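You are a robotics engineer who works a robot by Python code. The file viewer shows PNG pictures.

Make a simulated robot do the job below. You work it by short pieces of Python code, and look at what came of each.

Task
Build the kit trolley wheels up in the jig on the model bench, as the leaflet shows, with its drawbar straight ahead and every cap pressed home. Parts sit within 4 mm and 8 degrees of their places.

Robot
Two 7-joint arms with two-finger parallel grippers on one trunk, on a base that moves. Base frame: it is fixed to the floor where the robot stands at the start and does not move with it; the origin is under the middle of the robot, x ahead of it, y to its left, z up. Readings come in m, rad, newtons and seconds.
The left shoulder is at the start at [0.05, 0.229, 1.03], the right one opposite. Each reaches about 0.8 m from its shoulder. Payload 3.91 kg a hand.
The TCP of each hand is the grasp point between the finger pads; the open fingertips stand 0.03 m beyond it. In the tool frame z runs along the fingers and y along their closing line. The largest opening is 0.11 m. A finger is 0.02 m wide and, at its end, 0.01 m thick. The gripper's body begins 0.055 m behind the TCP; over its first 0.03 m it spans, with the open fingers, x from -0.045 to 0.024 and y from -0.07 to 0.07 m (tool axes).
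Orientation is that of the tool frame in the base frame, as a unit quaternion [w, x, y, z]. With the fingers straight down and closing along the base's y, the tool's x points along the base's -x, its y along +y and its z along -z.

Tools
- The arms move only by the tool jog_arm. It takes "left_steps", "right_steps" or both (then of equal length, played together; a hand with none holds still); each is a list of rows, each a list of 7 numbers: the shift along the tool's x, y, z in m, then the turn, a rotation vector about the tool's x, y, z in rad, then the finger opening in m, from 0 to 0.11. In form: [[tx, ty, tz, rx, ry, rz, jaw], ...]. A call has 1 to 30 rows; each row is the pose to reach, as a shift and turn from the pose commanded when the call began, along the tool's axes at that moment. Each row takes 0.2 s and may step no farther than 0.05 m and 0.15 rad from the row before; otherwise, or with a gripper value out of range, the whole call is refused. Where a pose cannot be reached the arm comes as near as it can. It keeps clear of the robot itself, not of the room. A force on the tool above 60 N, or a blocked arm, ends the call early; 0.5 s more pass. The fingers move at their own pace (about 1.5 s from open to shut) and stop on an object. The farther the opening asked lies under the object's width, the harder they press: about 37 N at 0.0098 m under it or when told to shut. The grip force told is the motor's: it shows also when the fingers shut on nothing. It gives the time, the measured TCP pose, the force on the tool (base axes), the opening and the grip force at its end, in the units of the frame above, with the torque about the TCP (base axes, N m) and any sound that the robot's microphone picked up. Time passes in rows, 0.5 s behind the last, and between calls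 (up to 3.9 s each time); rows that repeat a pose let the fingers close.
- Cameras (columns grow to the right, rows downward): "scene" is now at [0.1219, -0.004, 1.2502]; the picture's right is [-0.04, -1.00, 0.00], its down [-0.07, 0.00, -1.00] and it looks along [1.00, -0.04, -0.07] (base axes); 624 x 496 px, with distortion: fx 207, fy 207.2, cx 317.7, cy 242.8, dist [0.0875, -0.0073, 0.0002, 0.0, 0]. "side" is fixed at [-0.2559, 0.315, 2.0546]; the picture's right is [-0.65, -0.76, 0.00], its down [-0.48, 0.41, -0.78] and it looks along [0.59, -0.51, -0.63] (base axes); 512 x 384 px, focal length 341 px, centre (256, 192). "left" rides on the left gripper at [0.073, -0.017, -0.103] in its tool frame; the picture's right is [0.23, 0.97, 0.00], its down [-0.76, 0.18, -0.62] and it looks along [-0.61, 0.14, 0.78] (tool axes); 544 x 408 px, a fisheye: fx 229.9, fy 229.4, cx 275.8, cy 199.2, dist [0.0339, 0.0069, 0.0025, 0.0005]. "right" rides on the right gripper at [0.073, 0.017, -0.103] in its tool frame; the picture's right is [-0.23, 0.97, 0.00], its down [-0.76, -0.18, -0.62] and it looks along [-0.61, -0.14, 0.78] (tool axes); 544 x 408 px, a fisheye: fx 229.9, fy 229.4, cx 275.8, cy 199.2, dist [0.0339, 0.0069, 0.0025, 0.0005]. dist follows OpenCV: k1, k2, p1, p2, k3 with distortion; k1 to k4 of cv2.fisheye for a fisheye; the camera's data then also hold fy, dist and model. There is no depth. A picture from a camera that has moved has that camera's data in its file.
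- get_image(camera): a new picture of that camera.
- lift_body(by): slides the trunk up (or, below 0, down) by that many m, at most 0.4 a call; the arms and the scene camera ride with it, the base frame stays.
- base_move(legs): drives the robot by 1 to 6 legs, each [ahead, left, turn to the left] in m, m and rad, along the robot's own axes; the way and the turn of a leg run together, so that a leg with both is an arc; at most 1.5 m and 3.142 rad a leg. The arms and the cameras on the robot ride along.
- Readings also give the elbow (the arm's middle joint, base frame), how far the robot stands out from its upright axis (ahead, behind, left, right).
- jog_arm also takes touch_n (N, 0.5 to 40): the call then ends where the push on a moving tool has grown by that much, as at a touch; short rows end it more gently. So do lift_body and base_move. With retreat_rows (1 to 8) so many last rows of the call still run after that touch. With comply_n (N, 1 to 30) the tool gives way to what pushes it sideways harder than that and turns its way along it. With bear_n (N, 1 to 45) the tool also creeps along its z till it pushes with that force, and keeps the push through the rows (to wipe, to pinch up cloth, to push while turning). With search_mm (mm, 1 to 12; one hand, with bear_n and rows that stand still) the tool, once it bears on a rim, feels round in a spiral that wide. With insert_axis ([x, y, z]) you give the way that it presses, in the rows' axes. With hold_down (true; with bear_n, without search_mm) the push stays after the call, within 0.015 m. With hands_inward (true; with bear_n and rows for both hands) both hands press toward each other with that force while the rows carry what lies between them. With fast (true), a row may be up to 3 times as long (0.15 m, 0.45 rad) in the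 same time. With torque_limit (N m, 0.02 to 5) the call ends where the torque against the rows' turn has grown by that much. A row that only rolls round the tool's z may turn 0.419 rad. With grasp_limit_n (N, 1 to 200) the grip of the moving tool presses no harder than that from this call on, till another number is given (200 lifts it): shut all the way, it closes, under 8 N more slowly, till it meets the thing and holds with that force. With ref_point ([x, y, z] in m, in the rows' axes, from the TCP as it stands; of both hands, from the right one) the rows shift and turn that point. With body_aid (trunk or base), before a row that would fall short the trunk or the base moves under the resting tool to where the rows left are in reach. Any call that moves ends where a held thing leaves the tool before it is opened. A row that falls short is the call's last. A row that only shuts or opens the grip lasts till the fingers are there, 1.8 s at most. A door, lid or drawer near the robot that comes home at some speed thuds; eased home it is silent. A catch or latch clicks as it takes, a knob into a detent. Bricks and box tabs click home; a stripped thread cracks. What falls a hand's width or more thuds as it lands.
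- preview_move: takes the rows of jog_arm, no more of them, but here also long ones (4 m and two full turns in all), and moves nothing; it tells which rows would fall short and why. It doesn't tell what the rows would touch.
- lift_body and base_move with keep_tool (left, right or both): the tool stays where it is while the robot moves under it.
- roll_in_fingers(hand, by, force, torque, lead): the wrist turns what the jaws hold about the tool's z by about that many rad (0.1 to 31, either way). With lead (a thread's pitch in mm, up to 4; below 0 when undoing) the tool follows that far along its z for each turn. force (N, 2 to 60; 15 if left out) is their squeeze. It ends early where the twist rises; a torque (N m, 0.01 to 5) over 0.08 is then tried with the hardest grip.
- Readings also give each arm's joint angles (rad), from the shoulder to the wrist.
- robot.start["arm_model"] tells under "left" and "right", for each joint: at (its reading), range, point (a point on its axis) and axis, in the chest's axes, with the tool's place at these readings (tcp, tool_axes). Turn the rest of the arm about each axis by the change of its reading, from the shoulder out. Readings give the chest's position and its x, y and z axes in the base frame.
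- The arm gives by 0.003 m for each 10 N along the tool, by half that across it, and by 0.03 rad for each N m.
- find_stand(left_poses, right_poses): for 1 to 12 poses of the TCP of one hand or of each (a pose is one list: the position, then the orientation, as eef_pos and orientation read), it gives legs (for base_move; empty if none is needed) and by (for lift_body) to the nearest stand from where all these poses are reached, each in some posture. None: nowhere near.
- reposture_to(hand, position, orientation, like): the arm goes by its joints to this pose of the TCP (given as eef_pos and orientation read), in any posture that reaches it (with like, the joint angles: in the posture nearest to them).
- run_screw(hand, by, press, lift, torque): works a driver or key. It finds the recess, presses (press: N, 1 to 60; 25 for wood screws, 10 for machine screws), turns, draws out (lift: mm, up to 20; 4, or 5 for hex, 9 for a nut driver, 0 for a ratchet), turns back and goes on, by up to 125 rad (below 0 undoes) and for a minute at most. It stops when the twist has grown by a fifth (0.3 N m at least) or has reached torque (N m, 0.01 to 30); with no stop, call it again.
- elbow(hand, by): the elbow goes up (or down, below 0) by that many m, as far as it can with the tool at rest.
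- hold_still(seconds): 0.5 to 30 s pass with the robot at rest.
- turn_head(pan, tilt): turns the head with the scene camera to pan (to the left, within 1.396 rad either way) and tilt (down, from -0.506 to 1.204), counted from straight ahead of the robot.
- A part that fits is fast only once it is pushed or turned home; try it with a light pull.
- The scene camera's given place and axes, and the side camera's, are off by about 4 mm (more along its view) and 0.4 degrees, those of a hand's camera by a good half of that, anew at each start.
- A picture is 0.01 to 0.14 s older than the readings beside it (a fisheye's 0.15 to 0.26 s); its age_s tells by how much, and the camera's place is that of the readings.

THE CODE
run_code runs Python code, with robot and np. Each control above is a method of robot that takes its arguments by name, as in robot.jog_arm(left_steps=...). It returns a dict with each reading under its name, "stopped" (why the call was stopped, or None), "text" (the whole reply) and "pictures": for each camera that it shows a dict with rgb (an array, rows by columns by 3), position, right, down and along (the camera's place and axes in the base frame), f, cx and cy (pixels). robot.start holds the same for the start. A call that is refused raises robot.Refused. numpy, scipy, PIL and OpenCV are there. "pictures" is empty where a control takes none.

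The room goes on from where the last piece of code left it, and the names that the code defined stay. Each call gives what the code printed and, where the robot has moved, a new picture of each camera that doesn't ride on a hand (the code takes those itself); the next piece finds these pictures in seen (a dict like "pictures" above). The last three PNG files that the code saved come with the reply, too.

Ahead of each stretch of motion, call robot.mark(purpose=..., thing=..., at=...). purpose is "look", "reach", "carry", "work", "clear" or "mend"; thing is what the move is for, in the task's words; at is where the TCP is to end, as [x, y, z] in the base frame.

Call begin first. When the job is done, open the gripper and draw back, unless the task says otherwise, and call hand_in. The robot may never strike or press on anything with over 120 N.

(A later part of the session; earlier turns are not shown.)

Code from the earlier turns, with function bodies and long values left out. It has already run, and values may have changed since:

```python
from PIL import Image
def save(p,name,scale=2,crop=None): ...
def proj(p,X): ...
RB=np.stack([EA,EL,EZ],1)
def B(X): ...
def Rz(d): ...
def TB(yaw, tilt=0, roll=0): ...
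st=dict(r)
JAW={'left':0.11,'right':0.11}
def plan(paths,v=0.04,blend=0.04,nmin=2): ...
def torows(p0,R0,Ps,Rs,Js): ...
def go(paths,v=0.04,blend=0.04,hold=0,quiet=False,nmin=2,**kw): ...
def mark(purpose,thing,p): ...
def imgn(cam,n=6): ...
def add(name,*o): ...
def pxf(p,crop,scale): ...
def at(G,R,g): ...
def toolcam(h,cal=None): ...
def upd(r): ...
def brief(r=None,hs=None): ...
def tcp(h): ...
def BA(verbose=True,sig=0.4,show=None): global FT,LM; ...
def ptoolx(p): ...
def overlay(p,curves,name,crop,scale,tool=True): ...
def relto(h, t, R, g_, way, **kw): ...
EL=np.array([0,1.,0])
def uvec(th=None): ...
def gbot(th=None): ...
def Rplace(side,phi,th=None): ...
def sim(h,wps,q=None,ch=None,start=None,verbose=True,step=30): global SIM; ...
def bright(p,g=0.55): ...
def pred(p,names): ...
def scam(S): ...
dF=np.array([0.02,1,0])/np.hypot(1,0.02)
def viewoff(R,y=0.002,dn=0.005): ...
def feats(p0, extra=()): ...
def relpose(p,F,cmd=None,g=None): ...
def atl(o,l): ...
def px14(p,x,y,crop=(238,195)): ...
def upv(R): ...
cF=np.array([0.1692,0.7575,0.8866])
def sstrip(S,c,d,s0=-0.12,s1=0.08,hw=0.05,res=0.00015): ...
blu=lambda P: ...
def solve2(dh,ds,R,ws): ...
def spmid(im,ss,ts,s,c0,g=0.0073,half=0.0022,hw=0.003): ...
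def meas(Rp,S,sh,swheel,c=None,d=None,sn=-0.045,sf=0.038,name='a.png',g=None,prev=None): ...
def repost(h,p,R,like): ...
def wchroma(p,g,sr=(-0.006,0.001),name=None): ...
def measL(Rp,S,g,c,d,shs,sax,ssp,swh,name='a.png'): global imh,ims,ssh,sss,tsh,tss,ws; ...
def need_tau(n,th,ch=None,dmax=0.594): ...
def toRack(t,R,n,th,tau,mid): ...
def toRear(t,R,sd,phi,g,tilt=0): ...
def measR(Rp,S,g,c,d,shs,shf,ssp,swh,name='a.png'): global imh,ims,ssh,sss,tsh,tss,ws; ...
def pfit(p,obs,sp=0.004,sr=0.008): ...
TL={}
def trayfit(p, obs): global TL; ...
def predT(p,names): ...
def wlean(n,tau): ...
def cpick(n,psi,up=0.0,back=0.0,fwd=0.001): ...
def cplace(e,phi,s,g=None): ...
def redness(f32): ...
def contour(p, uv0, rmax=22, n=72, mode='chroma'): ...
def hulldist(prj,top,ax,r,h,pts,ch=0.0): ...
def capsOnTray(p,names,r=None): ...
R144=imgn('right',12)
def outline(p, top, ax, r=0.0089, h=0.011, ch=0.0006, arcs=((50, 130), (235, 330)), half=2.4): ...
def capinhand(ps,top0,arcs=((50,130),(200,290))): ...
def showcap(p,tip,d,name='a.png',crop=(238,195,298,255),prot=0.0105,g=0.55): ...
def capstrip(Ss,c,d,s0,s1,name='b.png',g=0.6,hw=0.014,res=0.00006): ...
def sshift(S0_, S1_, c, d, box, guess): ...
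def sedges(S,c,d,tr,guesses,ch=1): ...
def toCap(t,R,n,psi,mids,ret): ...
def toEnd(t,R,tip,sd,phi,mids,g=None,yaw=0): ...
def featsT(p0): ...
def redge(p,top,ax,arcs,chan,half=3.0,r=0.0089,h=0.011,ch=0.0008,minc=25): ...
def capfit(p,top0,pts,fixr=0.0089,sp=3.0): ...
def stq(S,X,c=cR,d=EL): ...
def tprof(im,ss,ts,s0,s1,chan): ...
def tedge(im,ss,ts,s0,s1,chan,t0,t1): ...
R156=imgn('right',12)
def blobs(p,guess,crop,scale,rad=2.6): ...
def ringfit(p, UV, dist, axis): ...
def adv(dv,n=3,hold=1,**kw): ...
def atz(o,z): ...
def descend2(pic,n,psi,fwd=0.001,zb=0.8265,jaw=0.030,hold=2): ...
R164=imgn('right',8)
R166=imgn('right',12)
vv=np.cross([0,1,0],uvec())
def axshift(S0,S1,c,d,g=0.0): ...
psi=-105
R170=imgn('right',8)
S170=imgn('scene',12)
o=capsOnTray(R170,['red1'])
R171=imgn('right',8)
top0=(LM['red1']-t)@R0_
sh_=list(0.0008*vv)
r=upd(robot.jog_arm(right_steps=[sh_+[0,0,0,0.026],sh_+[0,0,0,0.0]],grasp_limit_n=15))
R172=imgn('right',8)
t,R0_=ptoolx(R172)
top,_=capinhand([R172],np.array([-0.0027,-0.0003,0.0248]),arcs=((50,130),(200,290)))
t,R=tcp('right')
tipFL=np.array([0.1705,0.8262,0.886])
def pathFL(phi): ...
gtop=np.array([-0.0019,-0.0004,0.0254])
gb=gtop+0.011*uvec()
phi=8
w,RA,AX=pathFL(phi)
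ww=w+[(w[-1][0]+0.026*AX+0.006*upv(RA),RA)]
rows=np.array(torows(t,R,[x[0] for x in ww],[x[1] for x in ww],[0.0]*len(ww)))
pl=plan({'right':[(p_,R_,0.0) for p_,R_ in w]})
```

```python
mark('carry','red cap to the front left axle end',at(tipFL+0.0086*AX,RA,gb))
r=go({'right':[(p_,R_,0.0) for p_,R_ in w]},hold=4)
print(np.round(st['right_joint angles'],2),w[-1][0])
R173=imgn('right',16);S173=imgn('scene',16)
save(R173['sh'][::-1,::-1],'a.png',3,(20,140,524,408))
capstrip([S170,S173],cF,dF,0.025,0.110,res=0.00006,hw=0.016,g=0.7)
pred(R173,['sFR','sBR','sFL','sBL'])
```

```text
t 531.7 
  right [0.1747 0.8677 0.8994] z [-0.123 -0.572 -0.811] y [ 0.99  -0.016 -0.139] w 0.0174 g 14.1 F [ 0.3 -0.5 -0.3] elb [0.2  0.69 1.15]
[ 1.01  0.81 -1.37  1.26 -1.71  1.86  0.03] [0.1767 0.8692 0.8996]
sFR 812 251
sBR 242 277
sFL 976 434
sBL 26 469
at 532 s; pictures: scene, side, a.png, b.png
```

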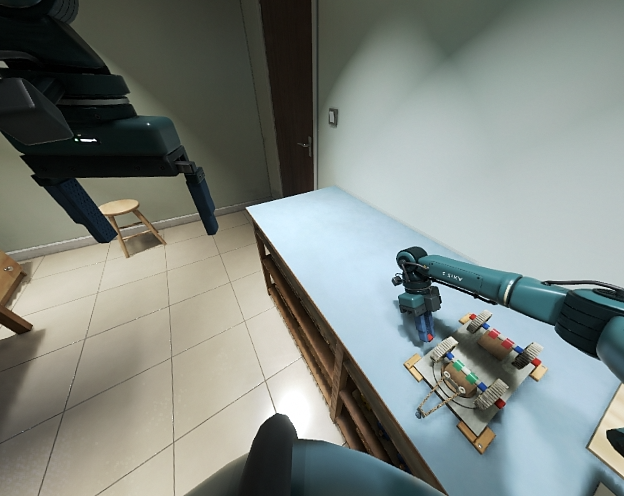

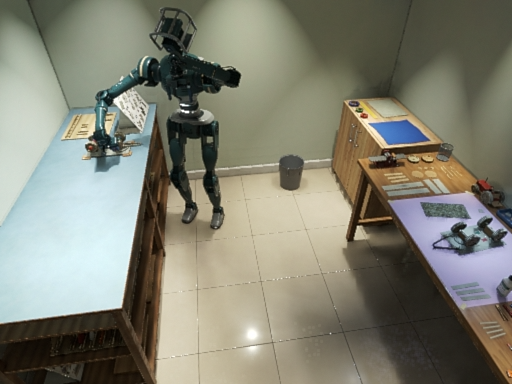

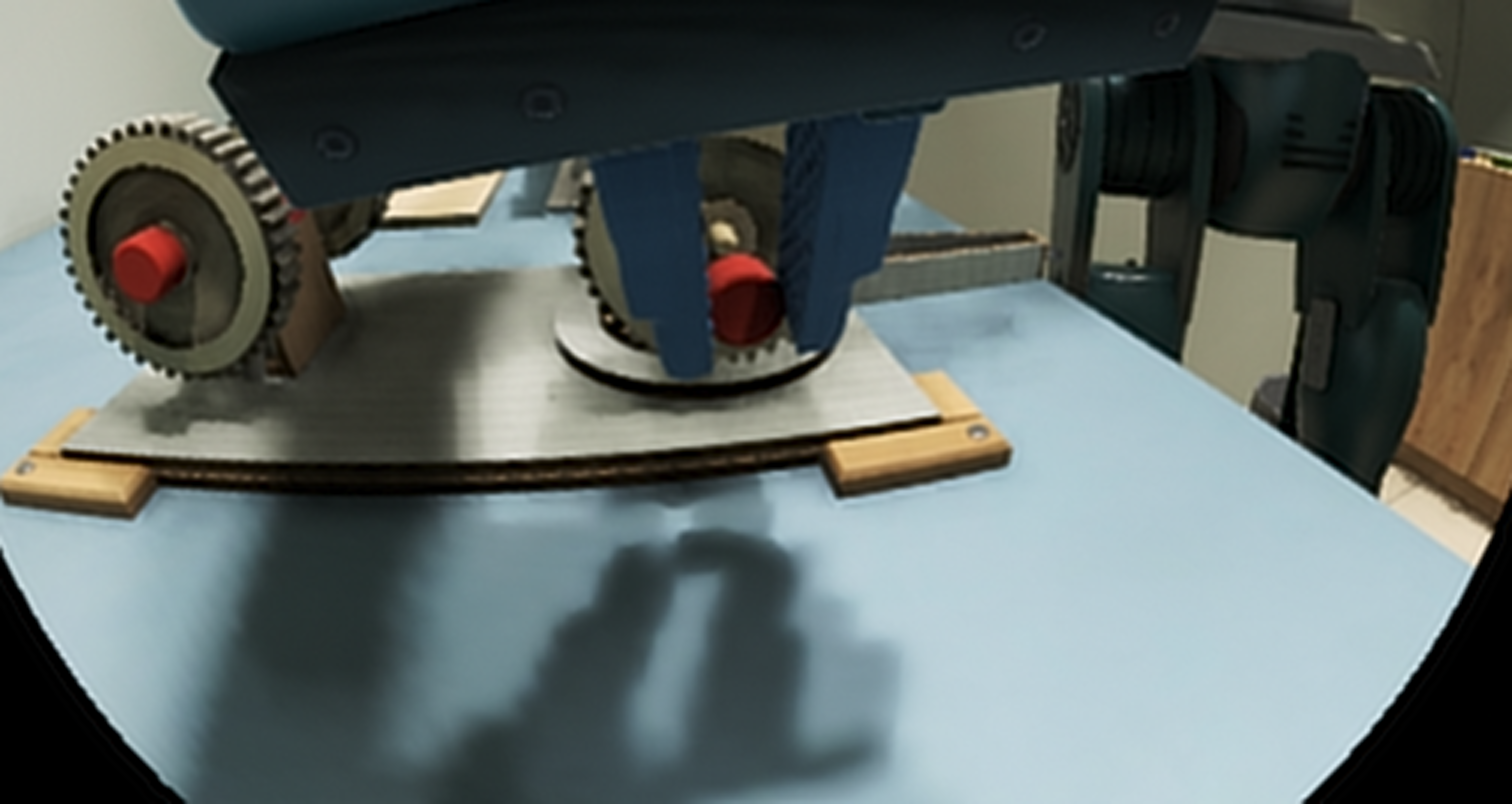

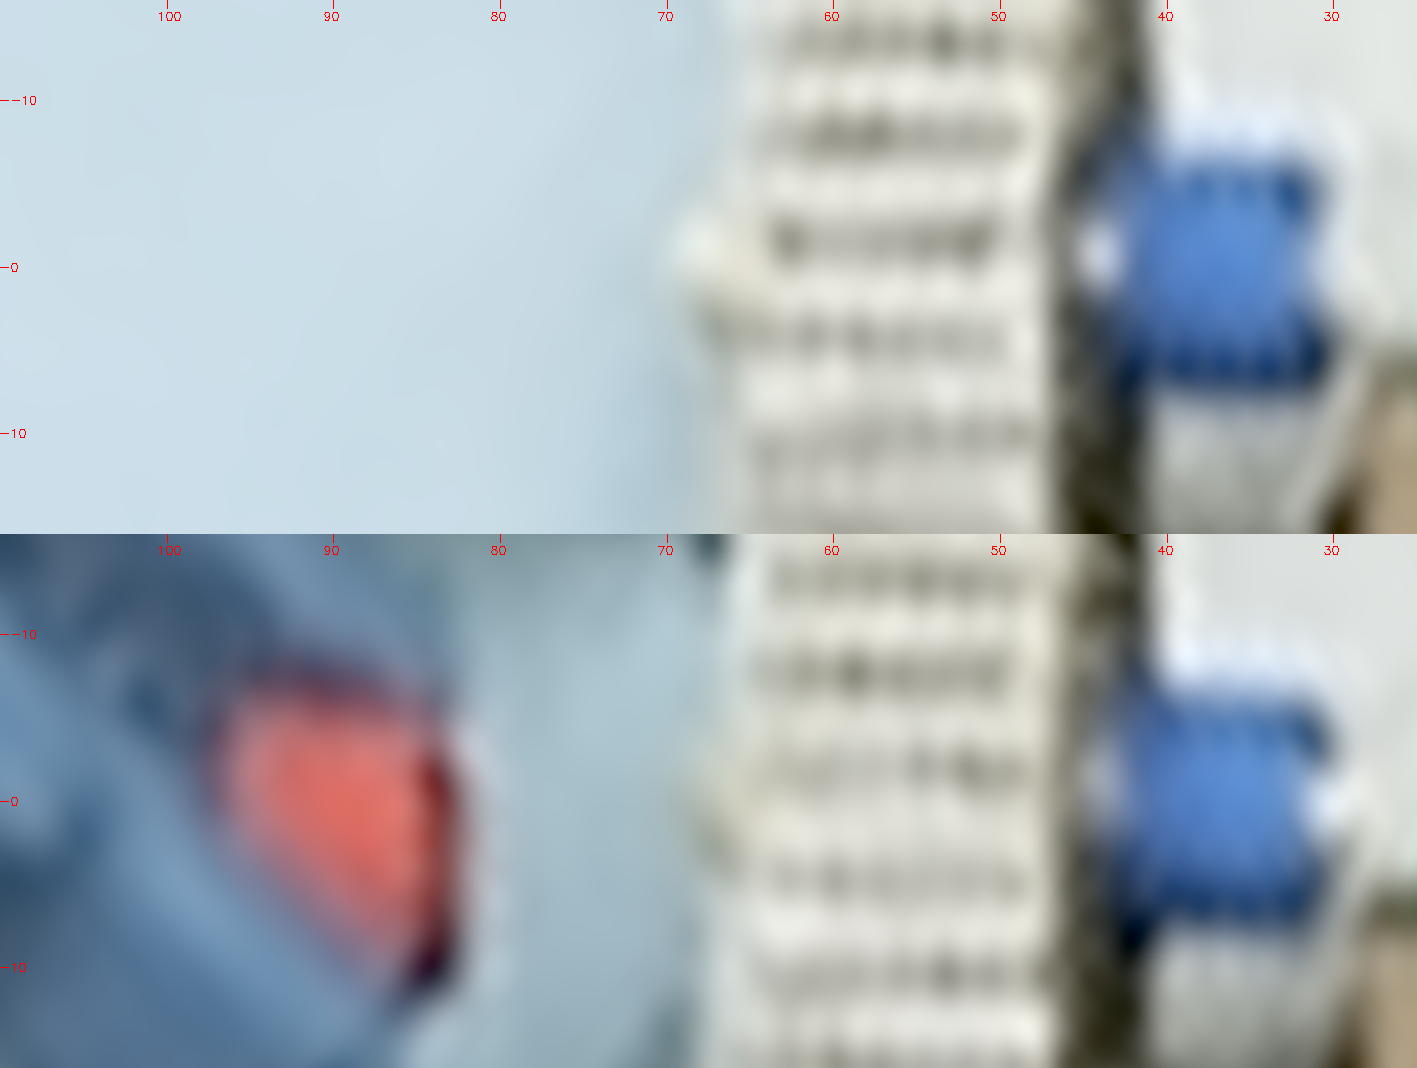

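```python
f=pxf(R173,(20,140),3)
add('sFL',f(978,432.5));add('sBL',f(25.5,468));BA(verbose=False);print(R173['ex']*1e3)
top,_=capinhand([R173],gtop)
showcap(R173,tipFL,AX,prot=0.0085,g=0.7)
im,ss,ts,w_=sstrip(S173,cF,dF,s0=-0.11,s1=0.11,hw=0.02,res=0.0001)
for chan in ((0,1,0),(0,0,1),(1,0,-1)):
    print(chan,'cap',tedge(im,ss,ts,0.0865,0.0905,chan,-0.012,-0.003),tedge(im,ss,ts,0.083,0.0855,chan,0.0095,0.015),'spL',tedge(im,ss,ts,0.034,0.039,chan,-0.0105,-0.002),tedge(im,ss,ts,0.034,0.039,chan,0.005,0.012),'FR cap',tedge(im,ss,ts,-0.068,-0.063,chan,-0.012,-0.003),tedge(im,ss,ts,-0.068,-0.063,chan,0.006,0.014))
t,R=ptoolx(R173);print(stq(S173,t+R@gb,cF,dF),stq(S173,tipFL,cF,dF)[0])
```

```text
[ 0.2248 -0.3796  0.2337  0.893   0.2737  0.0952]
top [-1.05 -0.37 25.89] r 8.38 n 22 med 0.51
lead [0.171  0.8403 0.8791] axis [-0.0156 -0.9999  0.0012] reading [0.1711 0.8406 0.88  ]
(0, 1, 0) cap (-9.69, 105, 85) (12.23, 19, 159) spL (-6.86, 220, 108) (8.17, 52, 146) FR cap (-7.91, 171, 26) (10.03, 19, 72)
(0, 0, 1) cap (-8.86, 136, 83) (12.19, 31, 177) spL (-7.01, 224, 188) (8.34, 104, 139) FR cap (-7.91, 165, 21) (10.01, 15, 61)
(1, 0, -1) cap (-6.07, -62, 102) (11.36, 5, -45) spL (-6.41, -12, -129) (7.49, -80, 0) FR cap (-8.01, 3, 80) (8.77, 53, 6)
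(array([81.9287,  4.3697]), array([-0.7988,  0.016 , -0.6014])) [68.6556  0.4197]
at 532 s; pictures: a.png
```

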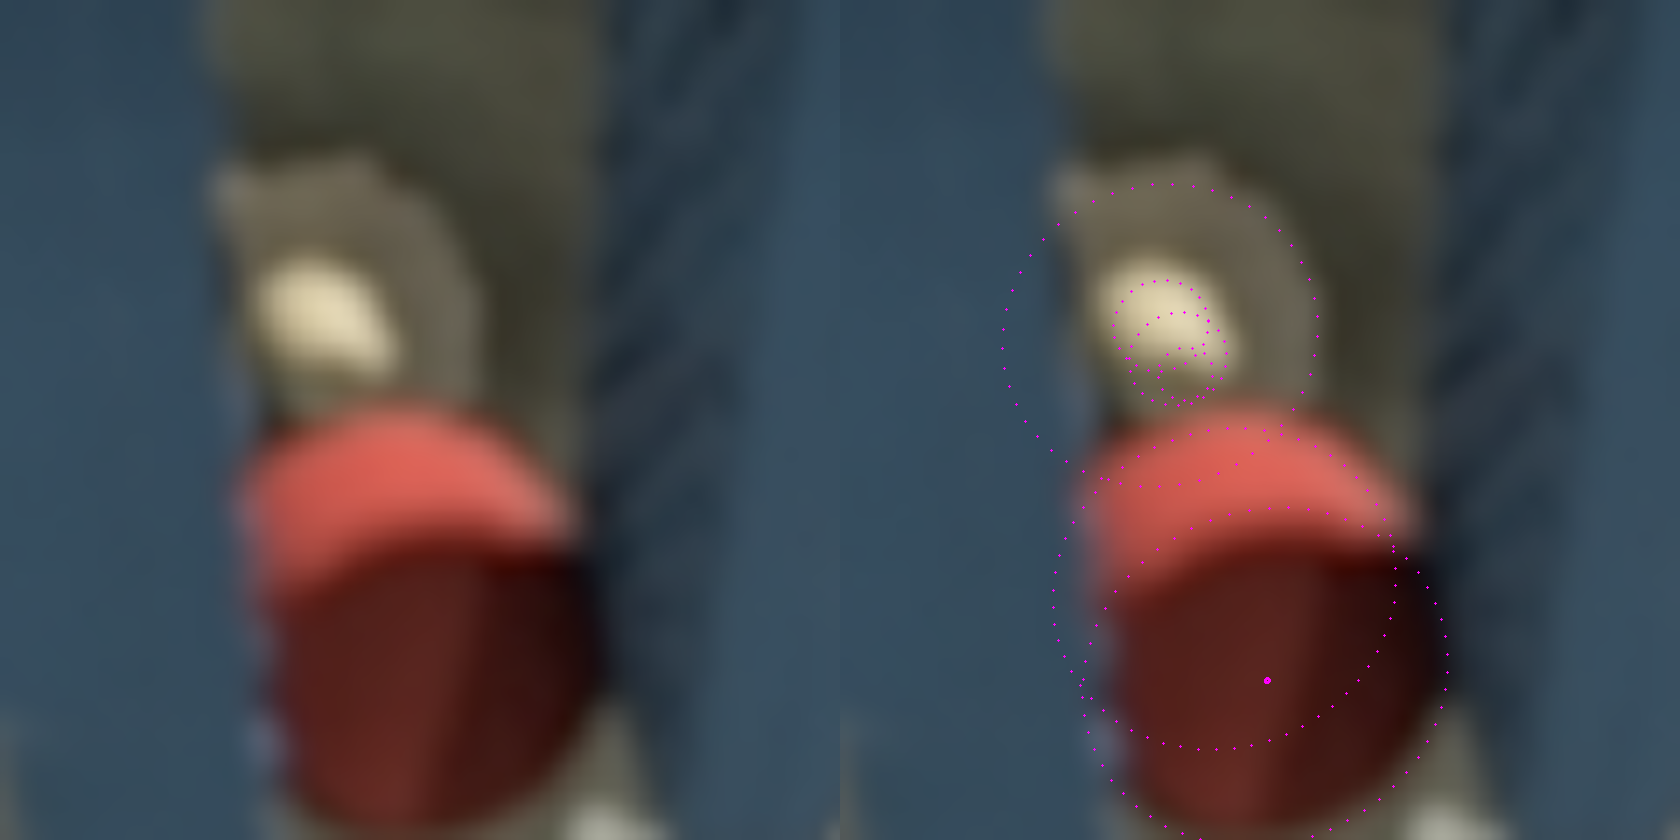

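```python
cam=toolcam('right')
pT=redge(R173,gtop,uvec(),((50,135),),(1,0,0),minc=60);pB=redge(R173,gtop,uvec(),((200,290),),(0,1,0),minc=25)
print('top res',hulldist(lambda X:proj(cam,X),gtop,uvec(),0.0089,0.011,pT,0.0008).round(1));print('bottom res',hulldist(lambda X:proj(cam,X),gtop,uvec(),0.0089,0.011,pB,0.0008).round(1))
x=capfit(R173,gtop,np.vstack([pT,pB]),sp=0.3)
for g_ in (gtop,x[:3]):
    lead0=t+R@(g_+0.011*uvec())
    for gap in (0.013,0.0145):
        tip=atl(px14(R173,339,368),lead0[1]-gap);dl=tip-lead0;lat=dl-(dl@AX)*AX
        print(gap,'lat mm',(lat*1e3).round(2),'v %.2f y %.2f t %.2f'%(lat@(R@vv)*1e3,lat@R[:,1]*1e3,lat@w_*1e3))
print('t.v',w_@(R@vv),'t.y',w_@R[:,1])
P=(im[(ts>0.000)&(ts<0.006)]@np.array([0,1,0.])).mean(0);k=(ss<0.090)&(ss>0.078);print(np.c_[ss[k]*1e3,P[k]][::8].round(1).T)
im0,_,_,_=sstrip(S170,cF,dF,s0=-0.11,s1=0.11,hw=0.02,res=0.0001)
for I in (im0,im):
    P=(I[(ts>-0.002)&(ts<0.002)]@np.array([1,0,-1.])).mean(0);k=(ss<0.075)&(ss>0.062);print(np.c_[ss[k]*1e3,P[k]][::8].round(1).T)
```

```text
top res [0.5 0.7 0.7 0.6 0.4 0.3 0.5 0.6 0.6 0.6 0.8 1.  0.9 0.7 0.6 0.6 0.8 0.8 0.9 0.7 0.7 0.7]
bottom res [-0.2 -0.1  0.1  0.2  0.4  1.2  2.4  2.8  2.1  0.1  0.5  1.6  1.8  1.9  0.6  0.1  0.5  1.6  1.5  0.6  0.5  0.7  0.8]
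top [-1.86 -0.42 25.41] th 55.0 bias 0.69 lead [-10.87  -0.42  31.72] med 0.2 45
0.013 lat mm [ 0.29 -0.01  7.63] v -7.59 y -0.78 t -4.82
0.0145 lat mm [ 0.05 -0.    7.11] v -7.05 y -0.95 t -4.31
0.013 lat mm [ 0.32 -0.01  7.66] v -7.63 y -0.76 t -4.86
0.0145 lat mm [ 0.07 -0.    7.15] v -7.09 y -0.93 t -4.35
t.v 0.7069448547511739 t.y -0.7072561366877439
[[ 90.   89.2  88.4  87.6  86.8  86.   85.2  84.4  83.6  82.8  82.   81.2  80.4  79.6  78.8]
 [ 77.   74.4  72.5  73.9  77.7  78.2  66.5  45.8  38.9  62.1 104.8 144.4 165.1 168.  165.8]]
[[ 75.   74.2  73.4  72.6  71.8  71.   70.2  69.4  68.6  67.8  67.   66.2  65.4  64.6  63.8  63.   62.2]
 [-38.2 -38.2 -37.7 -36.4 -33.5 -28.5 -21.8 -13.6  -4.6   4.1  10.9  15.6  17.9  18.   16.7  14.9  13.2]]
[[ 75.   74.2  73.4  72.6  71.8  71.   70.2  69.4  68.6  67.8  67.   66.2  65.4  64.6  63.8  63.   62.2]
 [-43.4 -43.  -42.2 -40.7 -37.8 -33.3 -26.6 -18.3  -8.9   0.4   8.4  14.3  17.6  18.6  17.9  16.3  14.5]]
at 532 s; pictures: none, as the robot has not moved
```

```python
lead0=t+R@gb;vW=RA@vv;yW=RA[:,1]
lat=-0.0060*vW-0.00085*yW
way=[(lead0+lat*k2+0.0105*AX*k,RA) for k,k2 in ((0.2,0.4),(0.5,0.8),(0.8,1),(1,1),(1,1),(1,1))]
r=relto('right',t,R,gb,way)
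R174=imgn('right',12);S174=imgn('scene',16)
F173=feats(R173);L=relpose(R174,F173,lat+0.0105*AX,gb);e=L-lead0;print('moved v %.2f y %.2f ax %.2f t %.2f'%(e@vW*1e3,e@yW*1e3,e@AX*1e3,e@w_*1e3))
ds,dt=sshift(S173,S174,cF,dF,(0.086,0.115,-0.02,0.015),(-0.0105,-0.0036))
im,ss,ts,w_=sstrip(S174,cF,dF,s0=-0.11,s1=0.11,hw=0.02,res=0.0001)
for chan in ((0,1,0),(0,0,1),(1,0,-1)):
    print(chan,'cap',tedge(im,ss,ts,0.076,0.080,chan,-0.015,-0.006),tedge(im,ss,ts,0.0725,0.075,chan,0.006,0.0115),'spL',tedge(im,ss,ts,0.034,0.039,chan,-0.0105,-0.002),tedge(im,ss,ts,0.034,0.039,chan,0.005,0.012))
capstrip([S173,S174],cF,dF,0.025,0.110,res=0.00006,hw=0.016,g=1.0)
save(R174['sh'][::-1,::-1],'a.png',8,(190,170,330,290))
```

```text
t 533.0 
  right [0.1741 0.8584 0.9046] z [-0.122 -0.571 -0.812] y [ 0.99  -0.016 -0.138] w 0.0174 g 13.9 F [ 0.3 -0.3  0.4] elb [0.2  0.68 1.15]
23 7 lead [169.69 830.08 883.43] moved [ -1.31 -10.24   4.35] read [-0.5 -9.3  5.2] rot [-13.6  -0.6   6.6] med 0.25
moved v -4.15 y -1.71 ax 10.26 t -1.73
scene shift s -9.20 t -3.30 (match 0.95)
(0, 1, 0) cap (-11.12, 100, 60) (9.13, 52, 91) spL (-6.86, 222, 108) (8.15, 52, 146)
(0, 0, 1) cap (-10.49, 128, 62) (8.88, 59, 102) spL (-7.01, 226, 189) (8.31, 103, 139)
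(1, 0, -1) cap (-9.17, -58, 76) (8.03, 0, -31) spL (-6.43, -12, -129) (7.49, -80, 0)
at 533 s; pictures: scene, side, b.png, a.png
```

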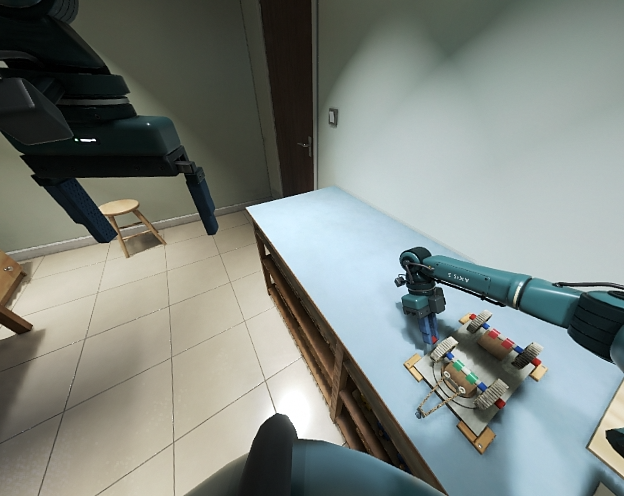

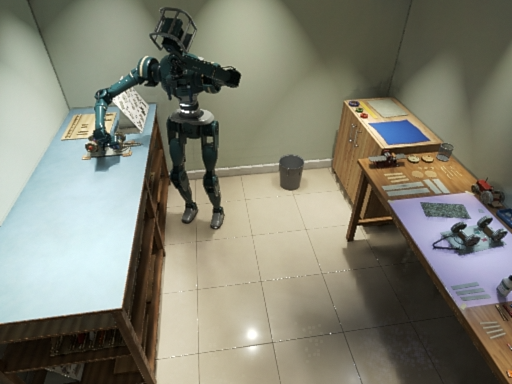

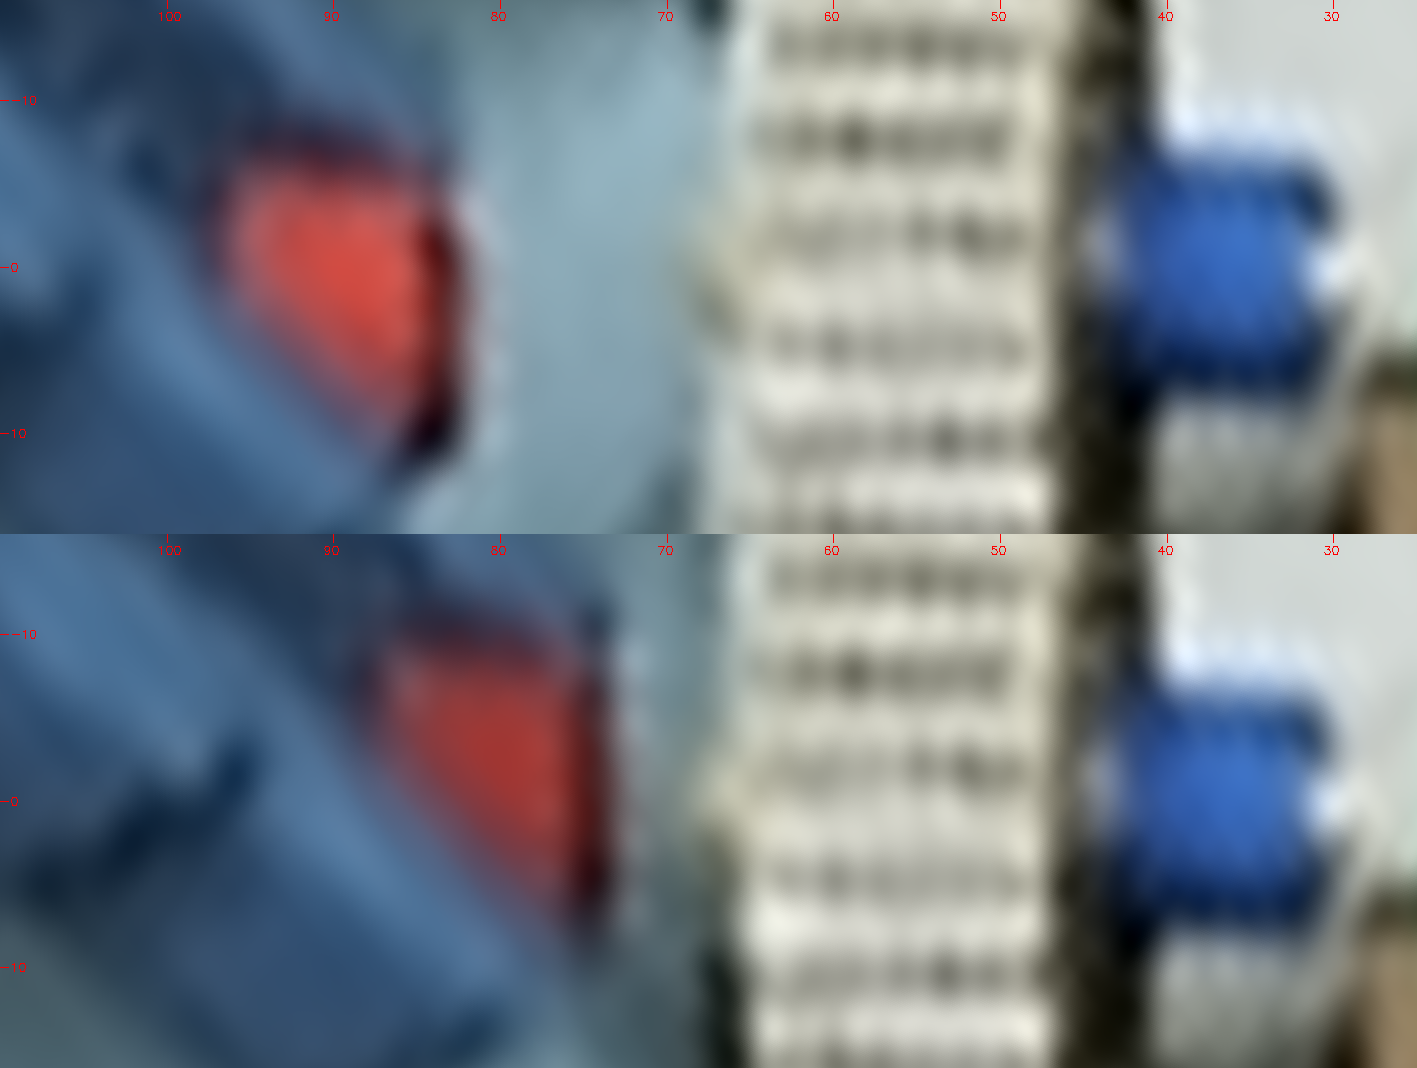

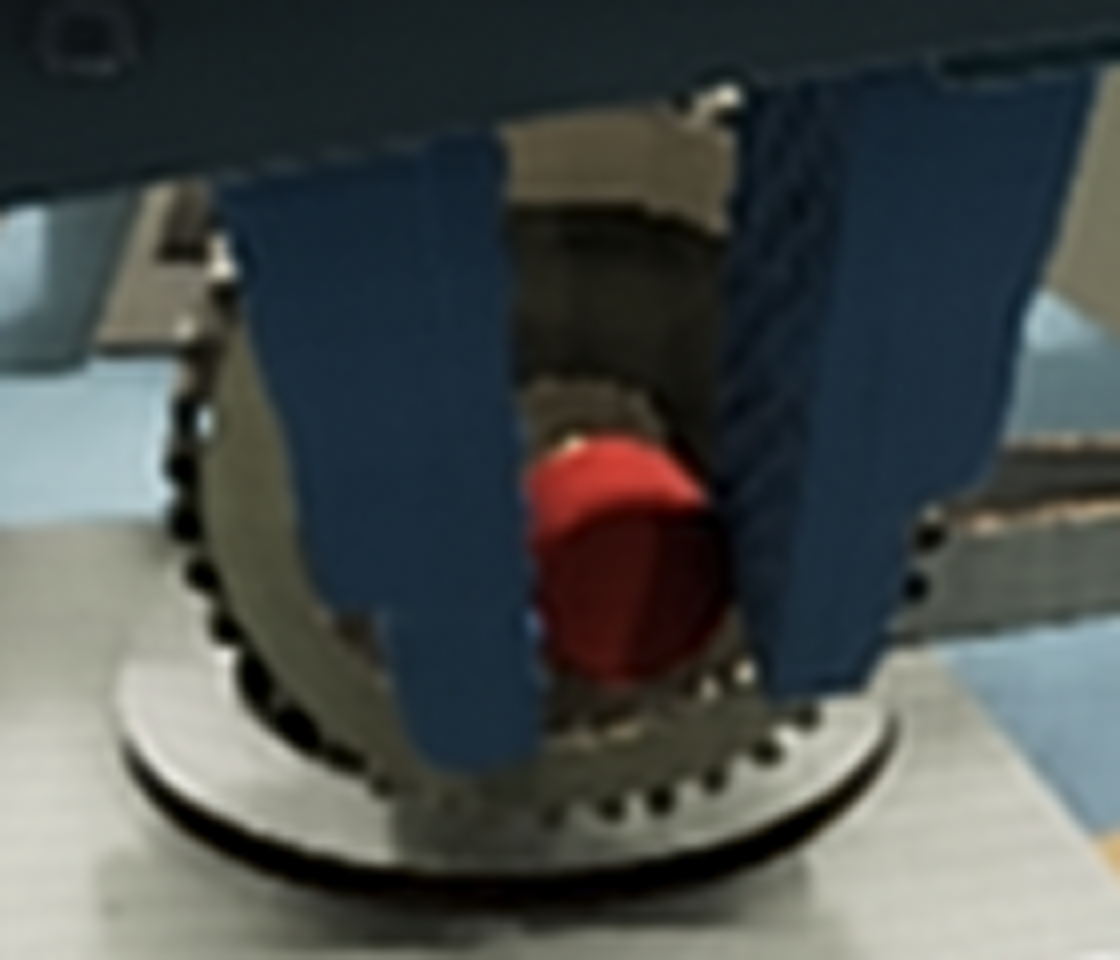

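```python
G=[(187,410),(182,466),(186,523),(202,577),(226,628),(381,786),(554,816),(610,808),(662,799),(713,778),(765,749),(809,717),(916,589),(929,537)]
UV=blobs(R174,G,(190,170),8,rad=2.2)
t,R=ptoolx(R174)
for dist in (0.012,0.014,0.016):
    off,rr,res=ringfit(R174,UV,dist,R.T@AX);print(dist,'wheel centre - cap: v %.2f y %.2f'%(off@vv*1e3,off[1]*1e3),'r',round(rr*1e3,2))
print((res*1e3).round(1))
save(R174['sh'][::-1,::-1],'a.png',3,(20,140,524,408));pred(R174,['sFL','sBL'])
Image.fromarray(np.hstack([overlay(bright(p,0.6),[],None,(240,190,295,262),10) for p in (R156,R166,R174)])).save('b.png')
print(R173['ex'],st['chest position'],B(scam(S173)['position']),B(scam(S174)['position']))
```

```text
0.012 wheel centre - cap: v -1.62 y 0.27 r 36.41
0.014 wheel centre - cap: v -0.81 y 0.05 r 36.87
0.016 wheel centre - cap: v -0.00 y -0.16 r 37.32
[ 0.1 -0.1  0.2 -0.3 -0.4  0.5  0.6 -0.1  0.4 -0.2 -0.3 -5.2  0.6  0. ]
sFL 989 464
sBL 16 500
[ 0.0002 -0.0004  0.0002  0.0009  0.0003  0.0001] [1.6504, -0.7305, 1.271] [-0.2427  0.7453  1.4334] [-0.2427  0.7453  1.4334]
at 533 s; pictures: a.png, b.png
```

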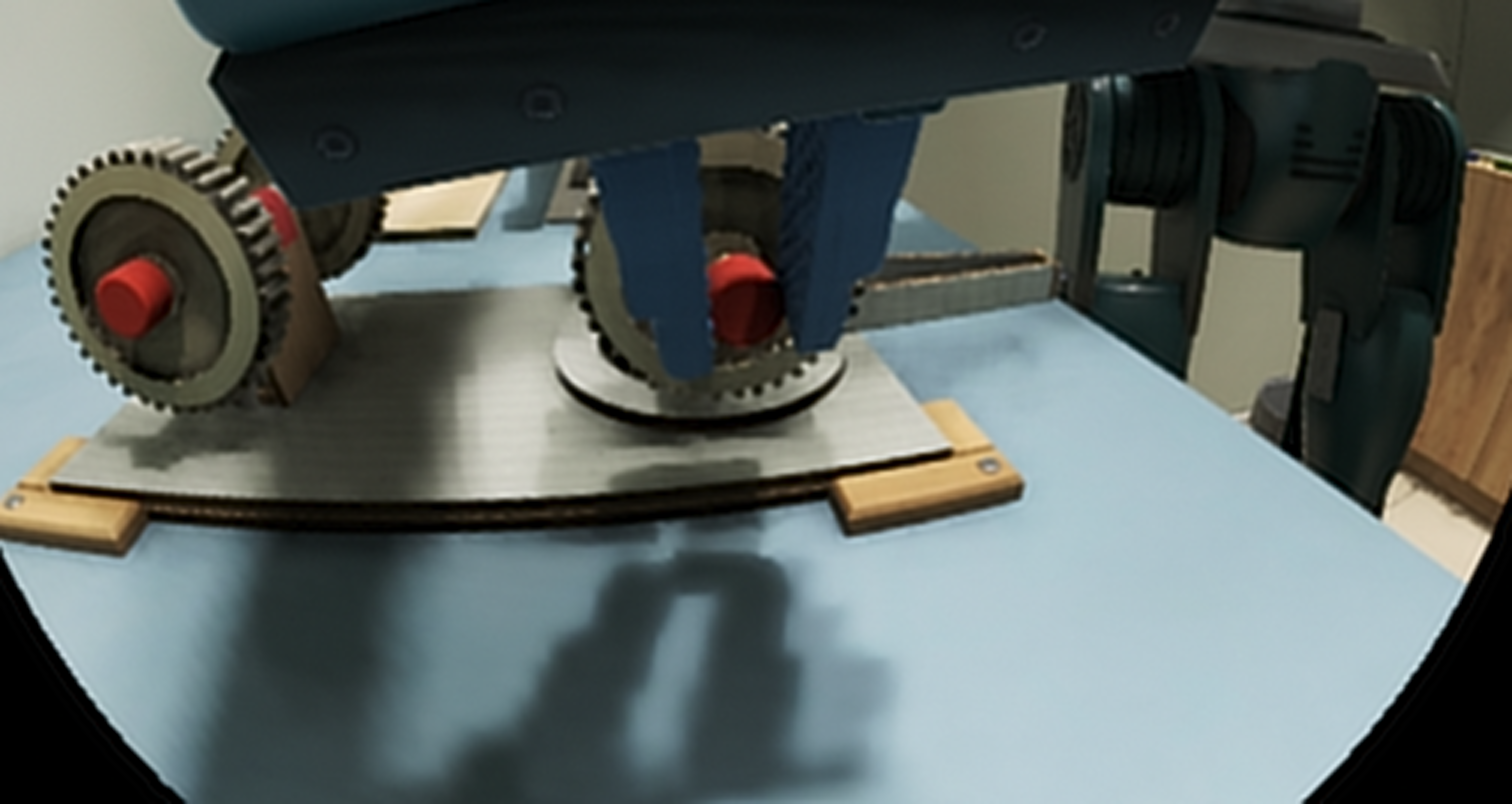

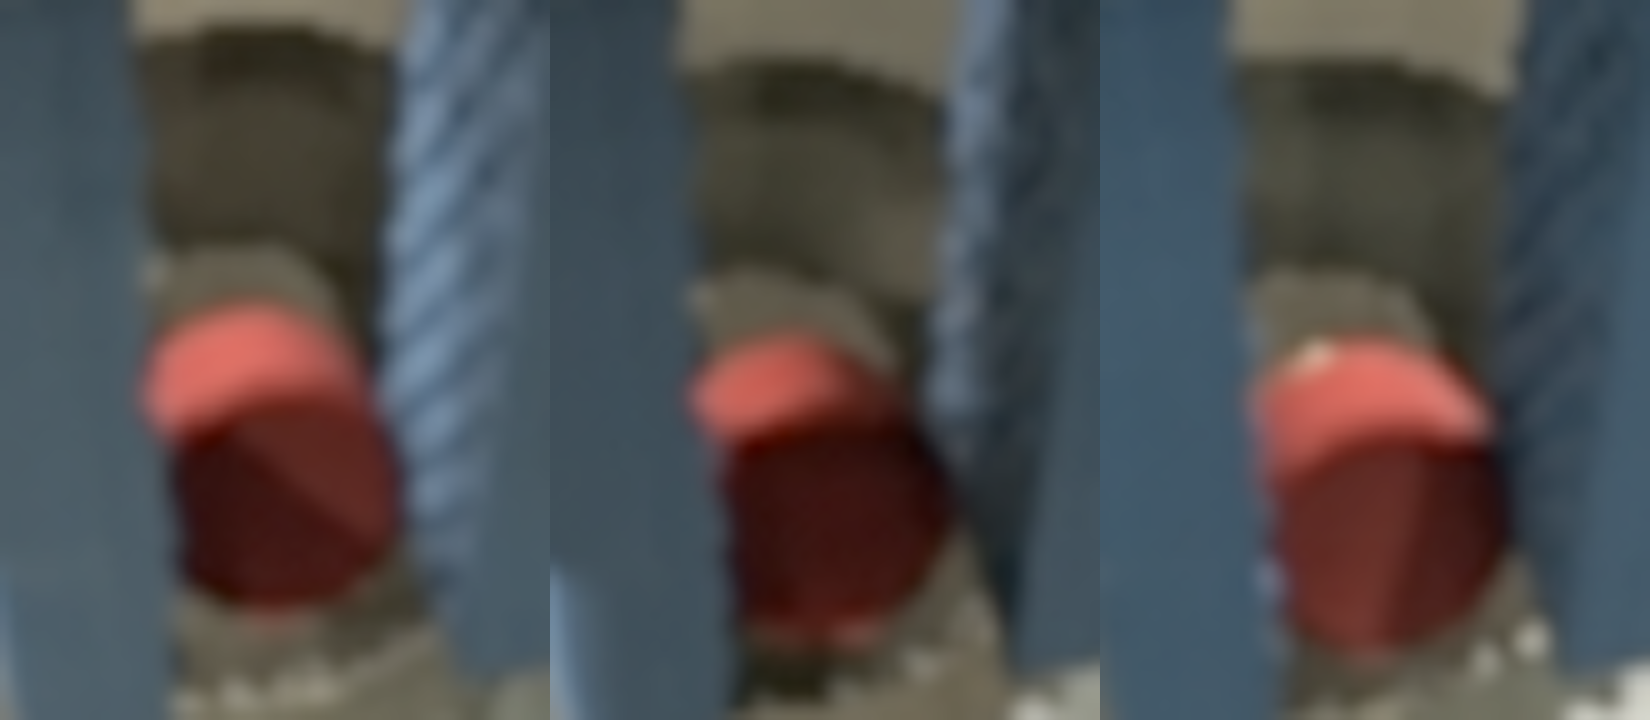

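```python
mark('work','red cap onto the front left axle end',at(tipFL+0.008*AX,RA,gb))
r=adv(0.0092*AX-0.00095*vW-0.00015*yW,n=4,hold=0,touch_n=4)
R175=imgn('right',8);S175=imgn('scene',12)
ds,dt=sshift(S174,S175,cF,dF,(0.077,0.106,-0.02,0.012),(-0.009,-0.0005))
def axshiftL(S0,S1,c,d,g=0.0):
    for nm,box in (('R cap',(-0.074,-0.056,-0.010,0.010)),('R spacer',(-0.044,-0.026,-0.008,0.008)),('L spacer',(0.026,0.043,-0.008,0.008)),('tube',(-0.026,0.026,-0.008,0.012))):
        print(nm,end=' ');sshift(S0,S1,c,d,box,(g,0))
axshiftL(S174,S175,cF,dF,-0.001)
capstrip([S174,S175],cF,dF,-0.080,0.095,res=0.00011,hw=0.014,g=1.0)
save(R175['sh'][::-1,::-1],'a.png',8,(190,170,330,290))
```

```text
t 534.1 
  right [0.1741 0.8482 0.9054] z [-0.123 -0.571 -0.812] y [ 0.99  -0.016 -0.138] w 0.0174 g 13.7 F [-0.8  0.1  0.5] elb [0.2  0.67 1.16]
scene shift s -9.30 t -0.60 (match 0.96)
R cap scene shift s -0.10 t 0.10 (match 0.99)
R spacer scene shift s -0.10 t 0.10 (match 0.98)
L spacer scene shift s -0.20 t 0.00 (match 1.00)
tube scene shift s 0.00 t 0.00 (match 0.99)
at 534 s; pictures: scene, side, b.png, a.png
```

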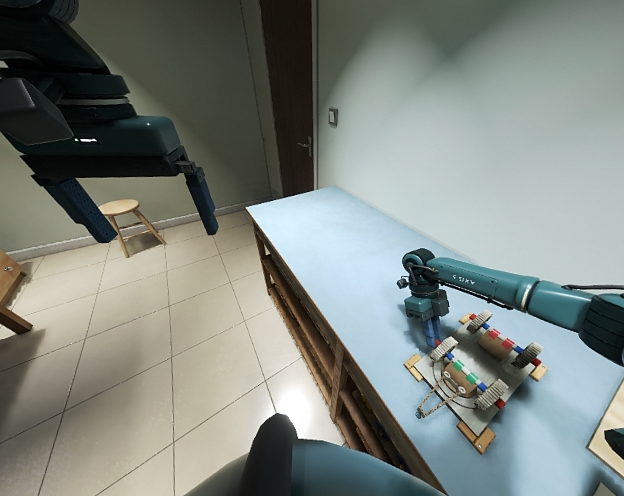

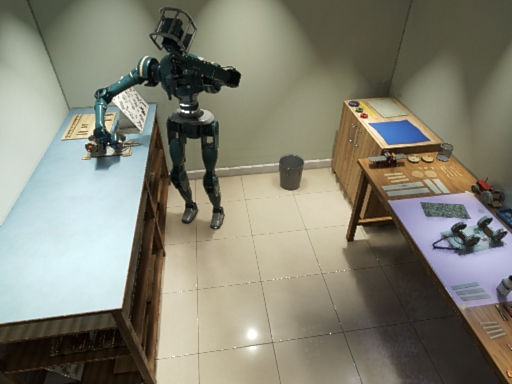

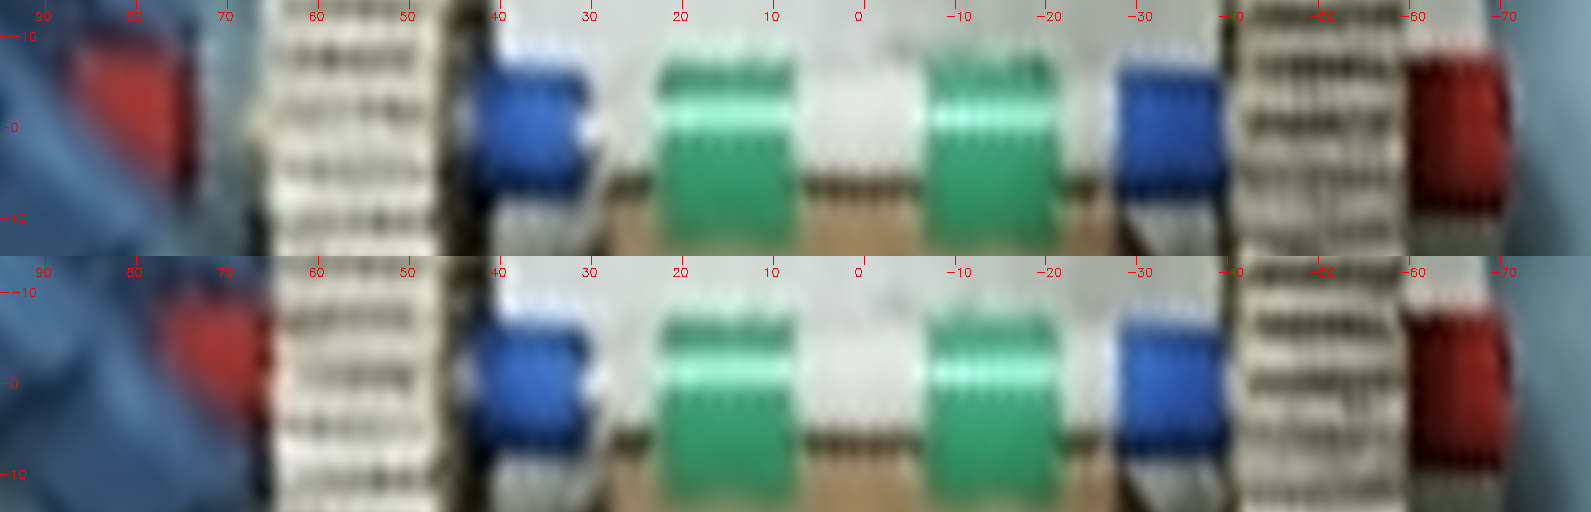

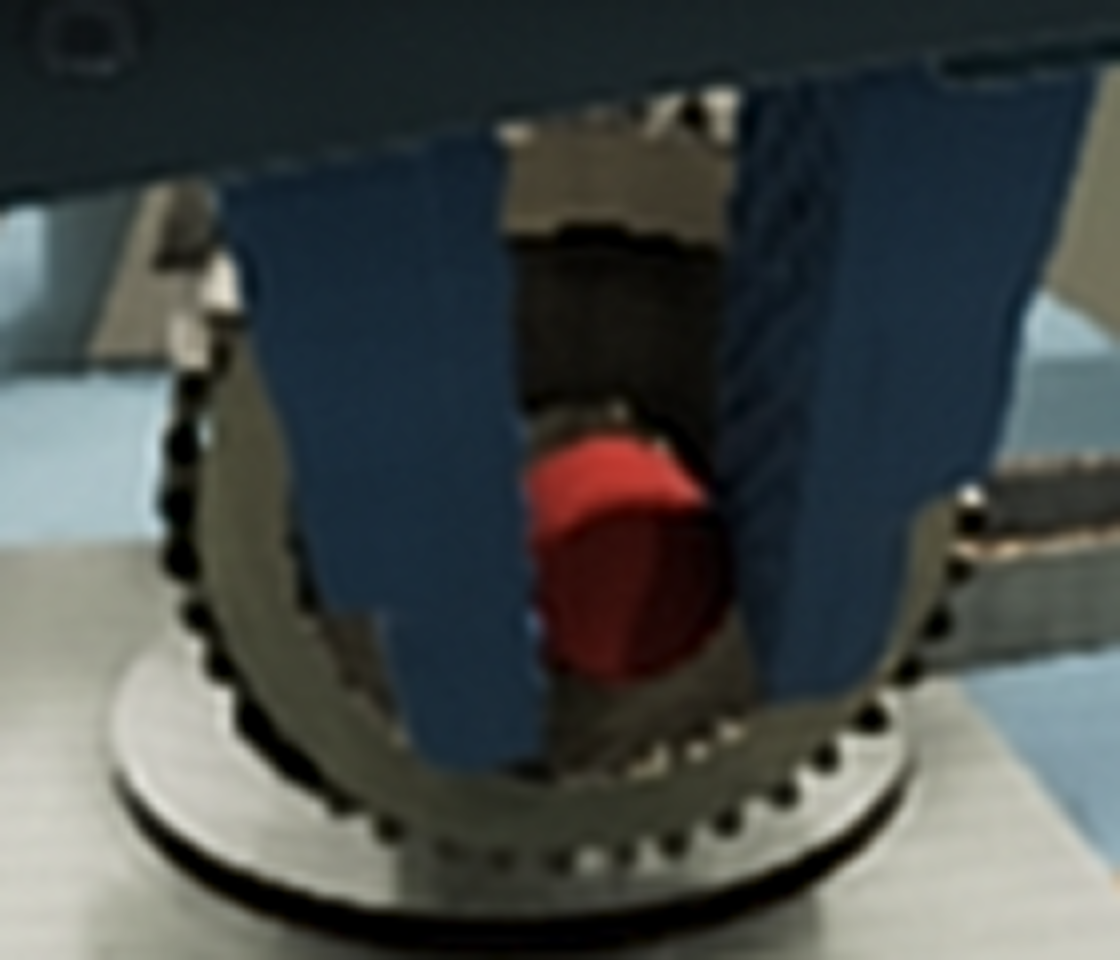

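```python
r=adv(0.0066*AX+0.00015*vW,n=4,hold=2,touch_n=4)
R176=imgn('right',8);S176=imgn('scene',12)
ds,dt=sshift(S175,S176,cF,dF,(0.070,0.097,-0.02,0.012),(-0.006,0))
axshiftL(S174,S176,cF,dF,-0.001)
capstrip([S175,S176],cF,dF,-0.080,0.095,res=0.00011,hw=0.014,g=1.0)
```

```text
t 535.5 
  right [0.1736 0.843  0.9046] z [-0.123 -0.571 -0.812] y [ 0.99  -0.015 -0.139] w 0.0174 g 14.1 F [-0.9 -0.1  0. ] elb [0.2  0.67 1.16]
scene shift s -6.20 t 0.70 (match 0.95)
R cap scene shift s -1.90 t -0.40 (match 0.94)
R spacer scene shift s -1.80 t -0.20 (match 0.93)
L spacer scene shift s -1.90 t 0.10 (match 0.96)
tube scene shift s 0.00 t 0.10 (match 0.99)
at 536 s; pictures: scene, side, b.png
```

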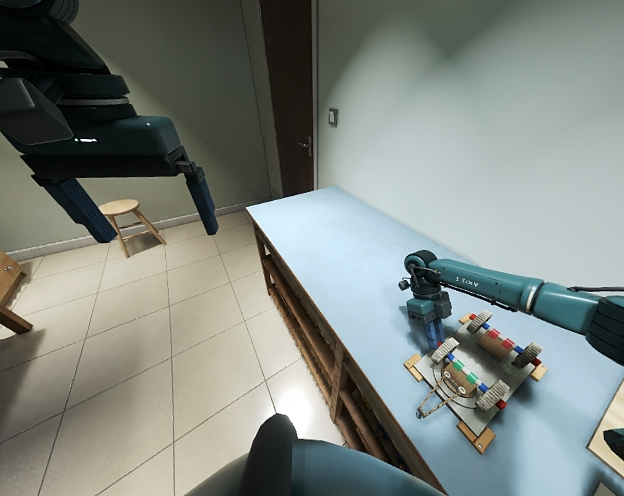

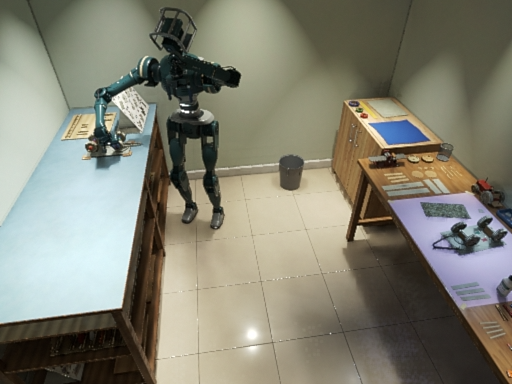

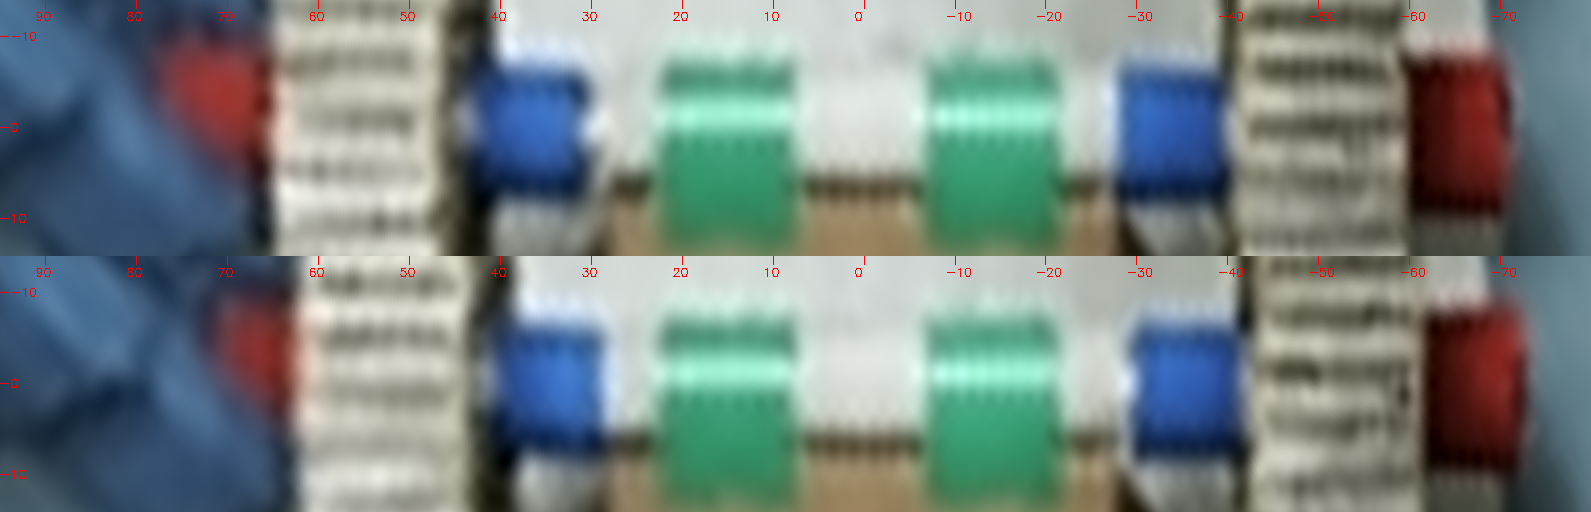

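```python
r=adv(0.002*AX-0.0002*vW,n=2,hold=3,touch_n=4)
R177=imgn('right',8);S177=imgn('scene',12)
ds,dt=sshift(S176,S177,cF,dF,(0.066,0.092,-0.02,0.012),(-0.002,0))
axshiftL(S174,S177,cF,dF,-0.002)
capstrip([S176,S177],cF,dF,-0.080,0.095,res=0.00011,hw=0.014,g=1.0)
print((np.array(st['right_mean force'])@RB).round(2))
```

```text
t 536.7 
  right [0.1735 0.8397 0.9046] z [-0.123 -0.571 -0.812] y [ 0.99  -0.015 -0.139] w 0.0174 g 13.7 F [ 0.6  1.3 -0.5] elb [0.21 0.66 1.16]
scene shift s -2.70 t -0.40 (match 0.97)
R cap scene shift s -4.70 t -1.00 (match 0.95)
R spacer scene shift s -4.20 t -0.60 (match 0.93)
L spacer scene shift s -4.50 t 0.00 (match 0.95)
tube scene shift s -2.50 t -0.10 (match 0.99)
[0.11 1.37 0.65]
at 537 s; pictures: scene, side, b.png
```

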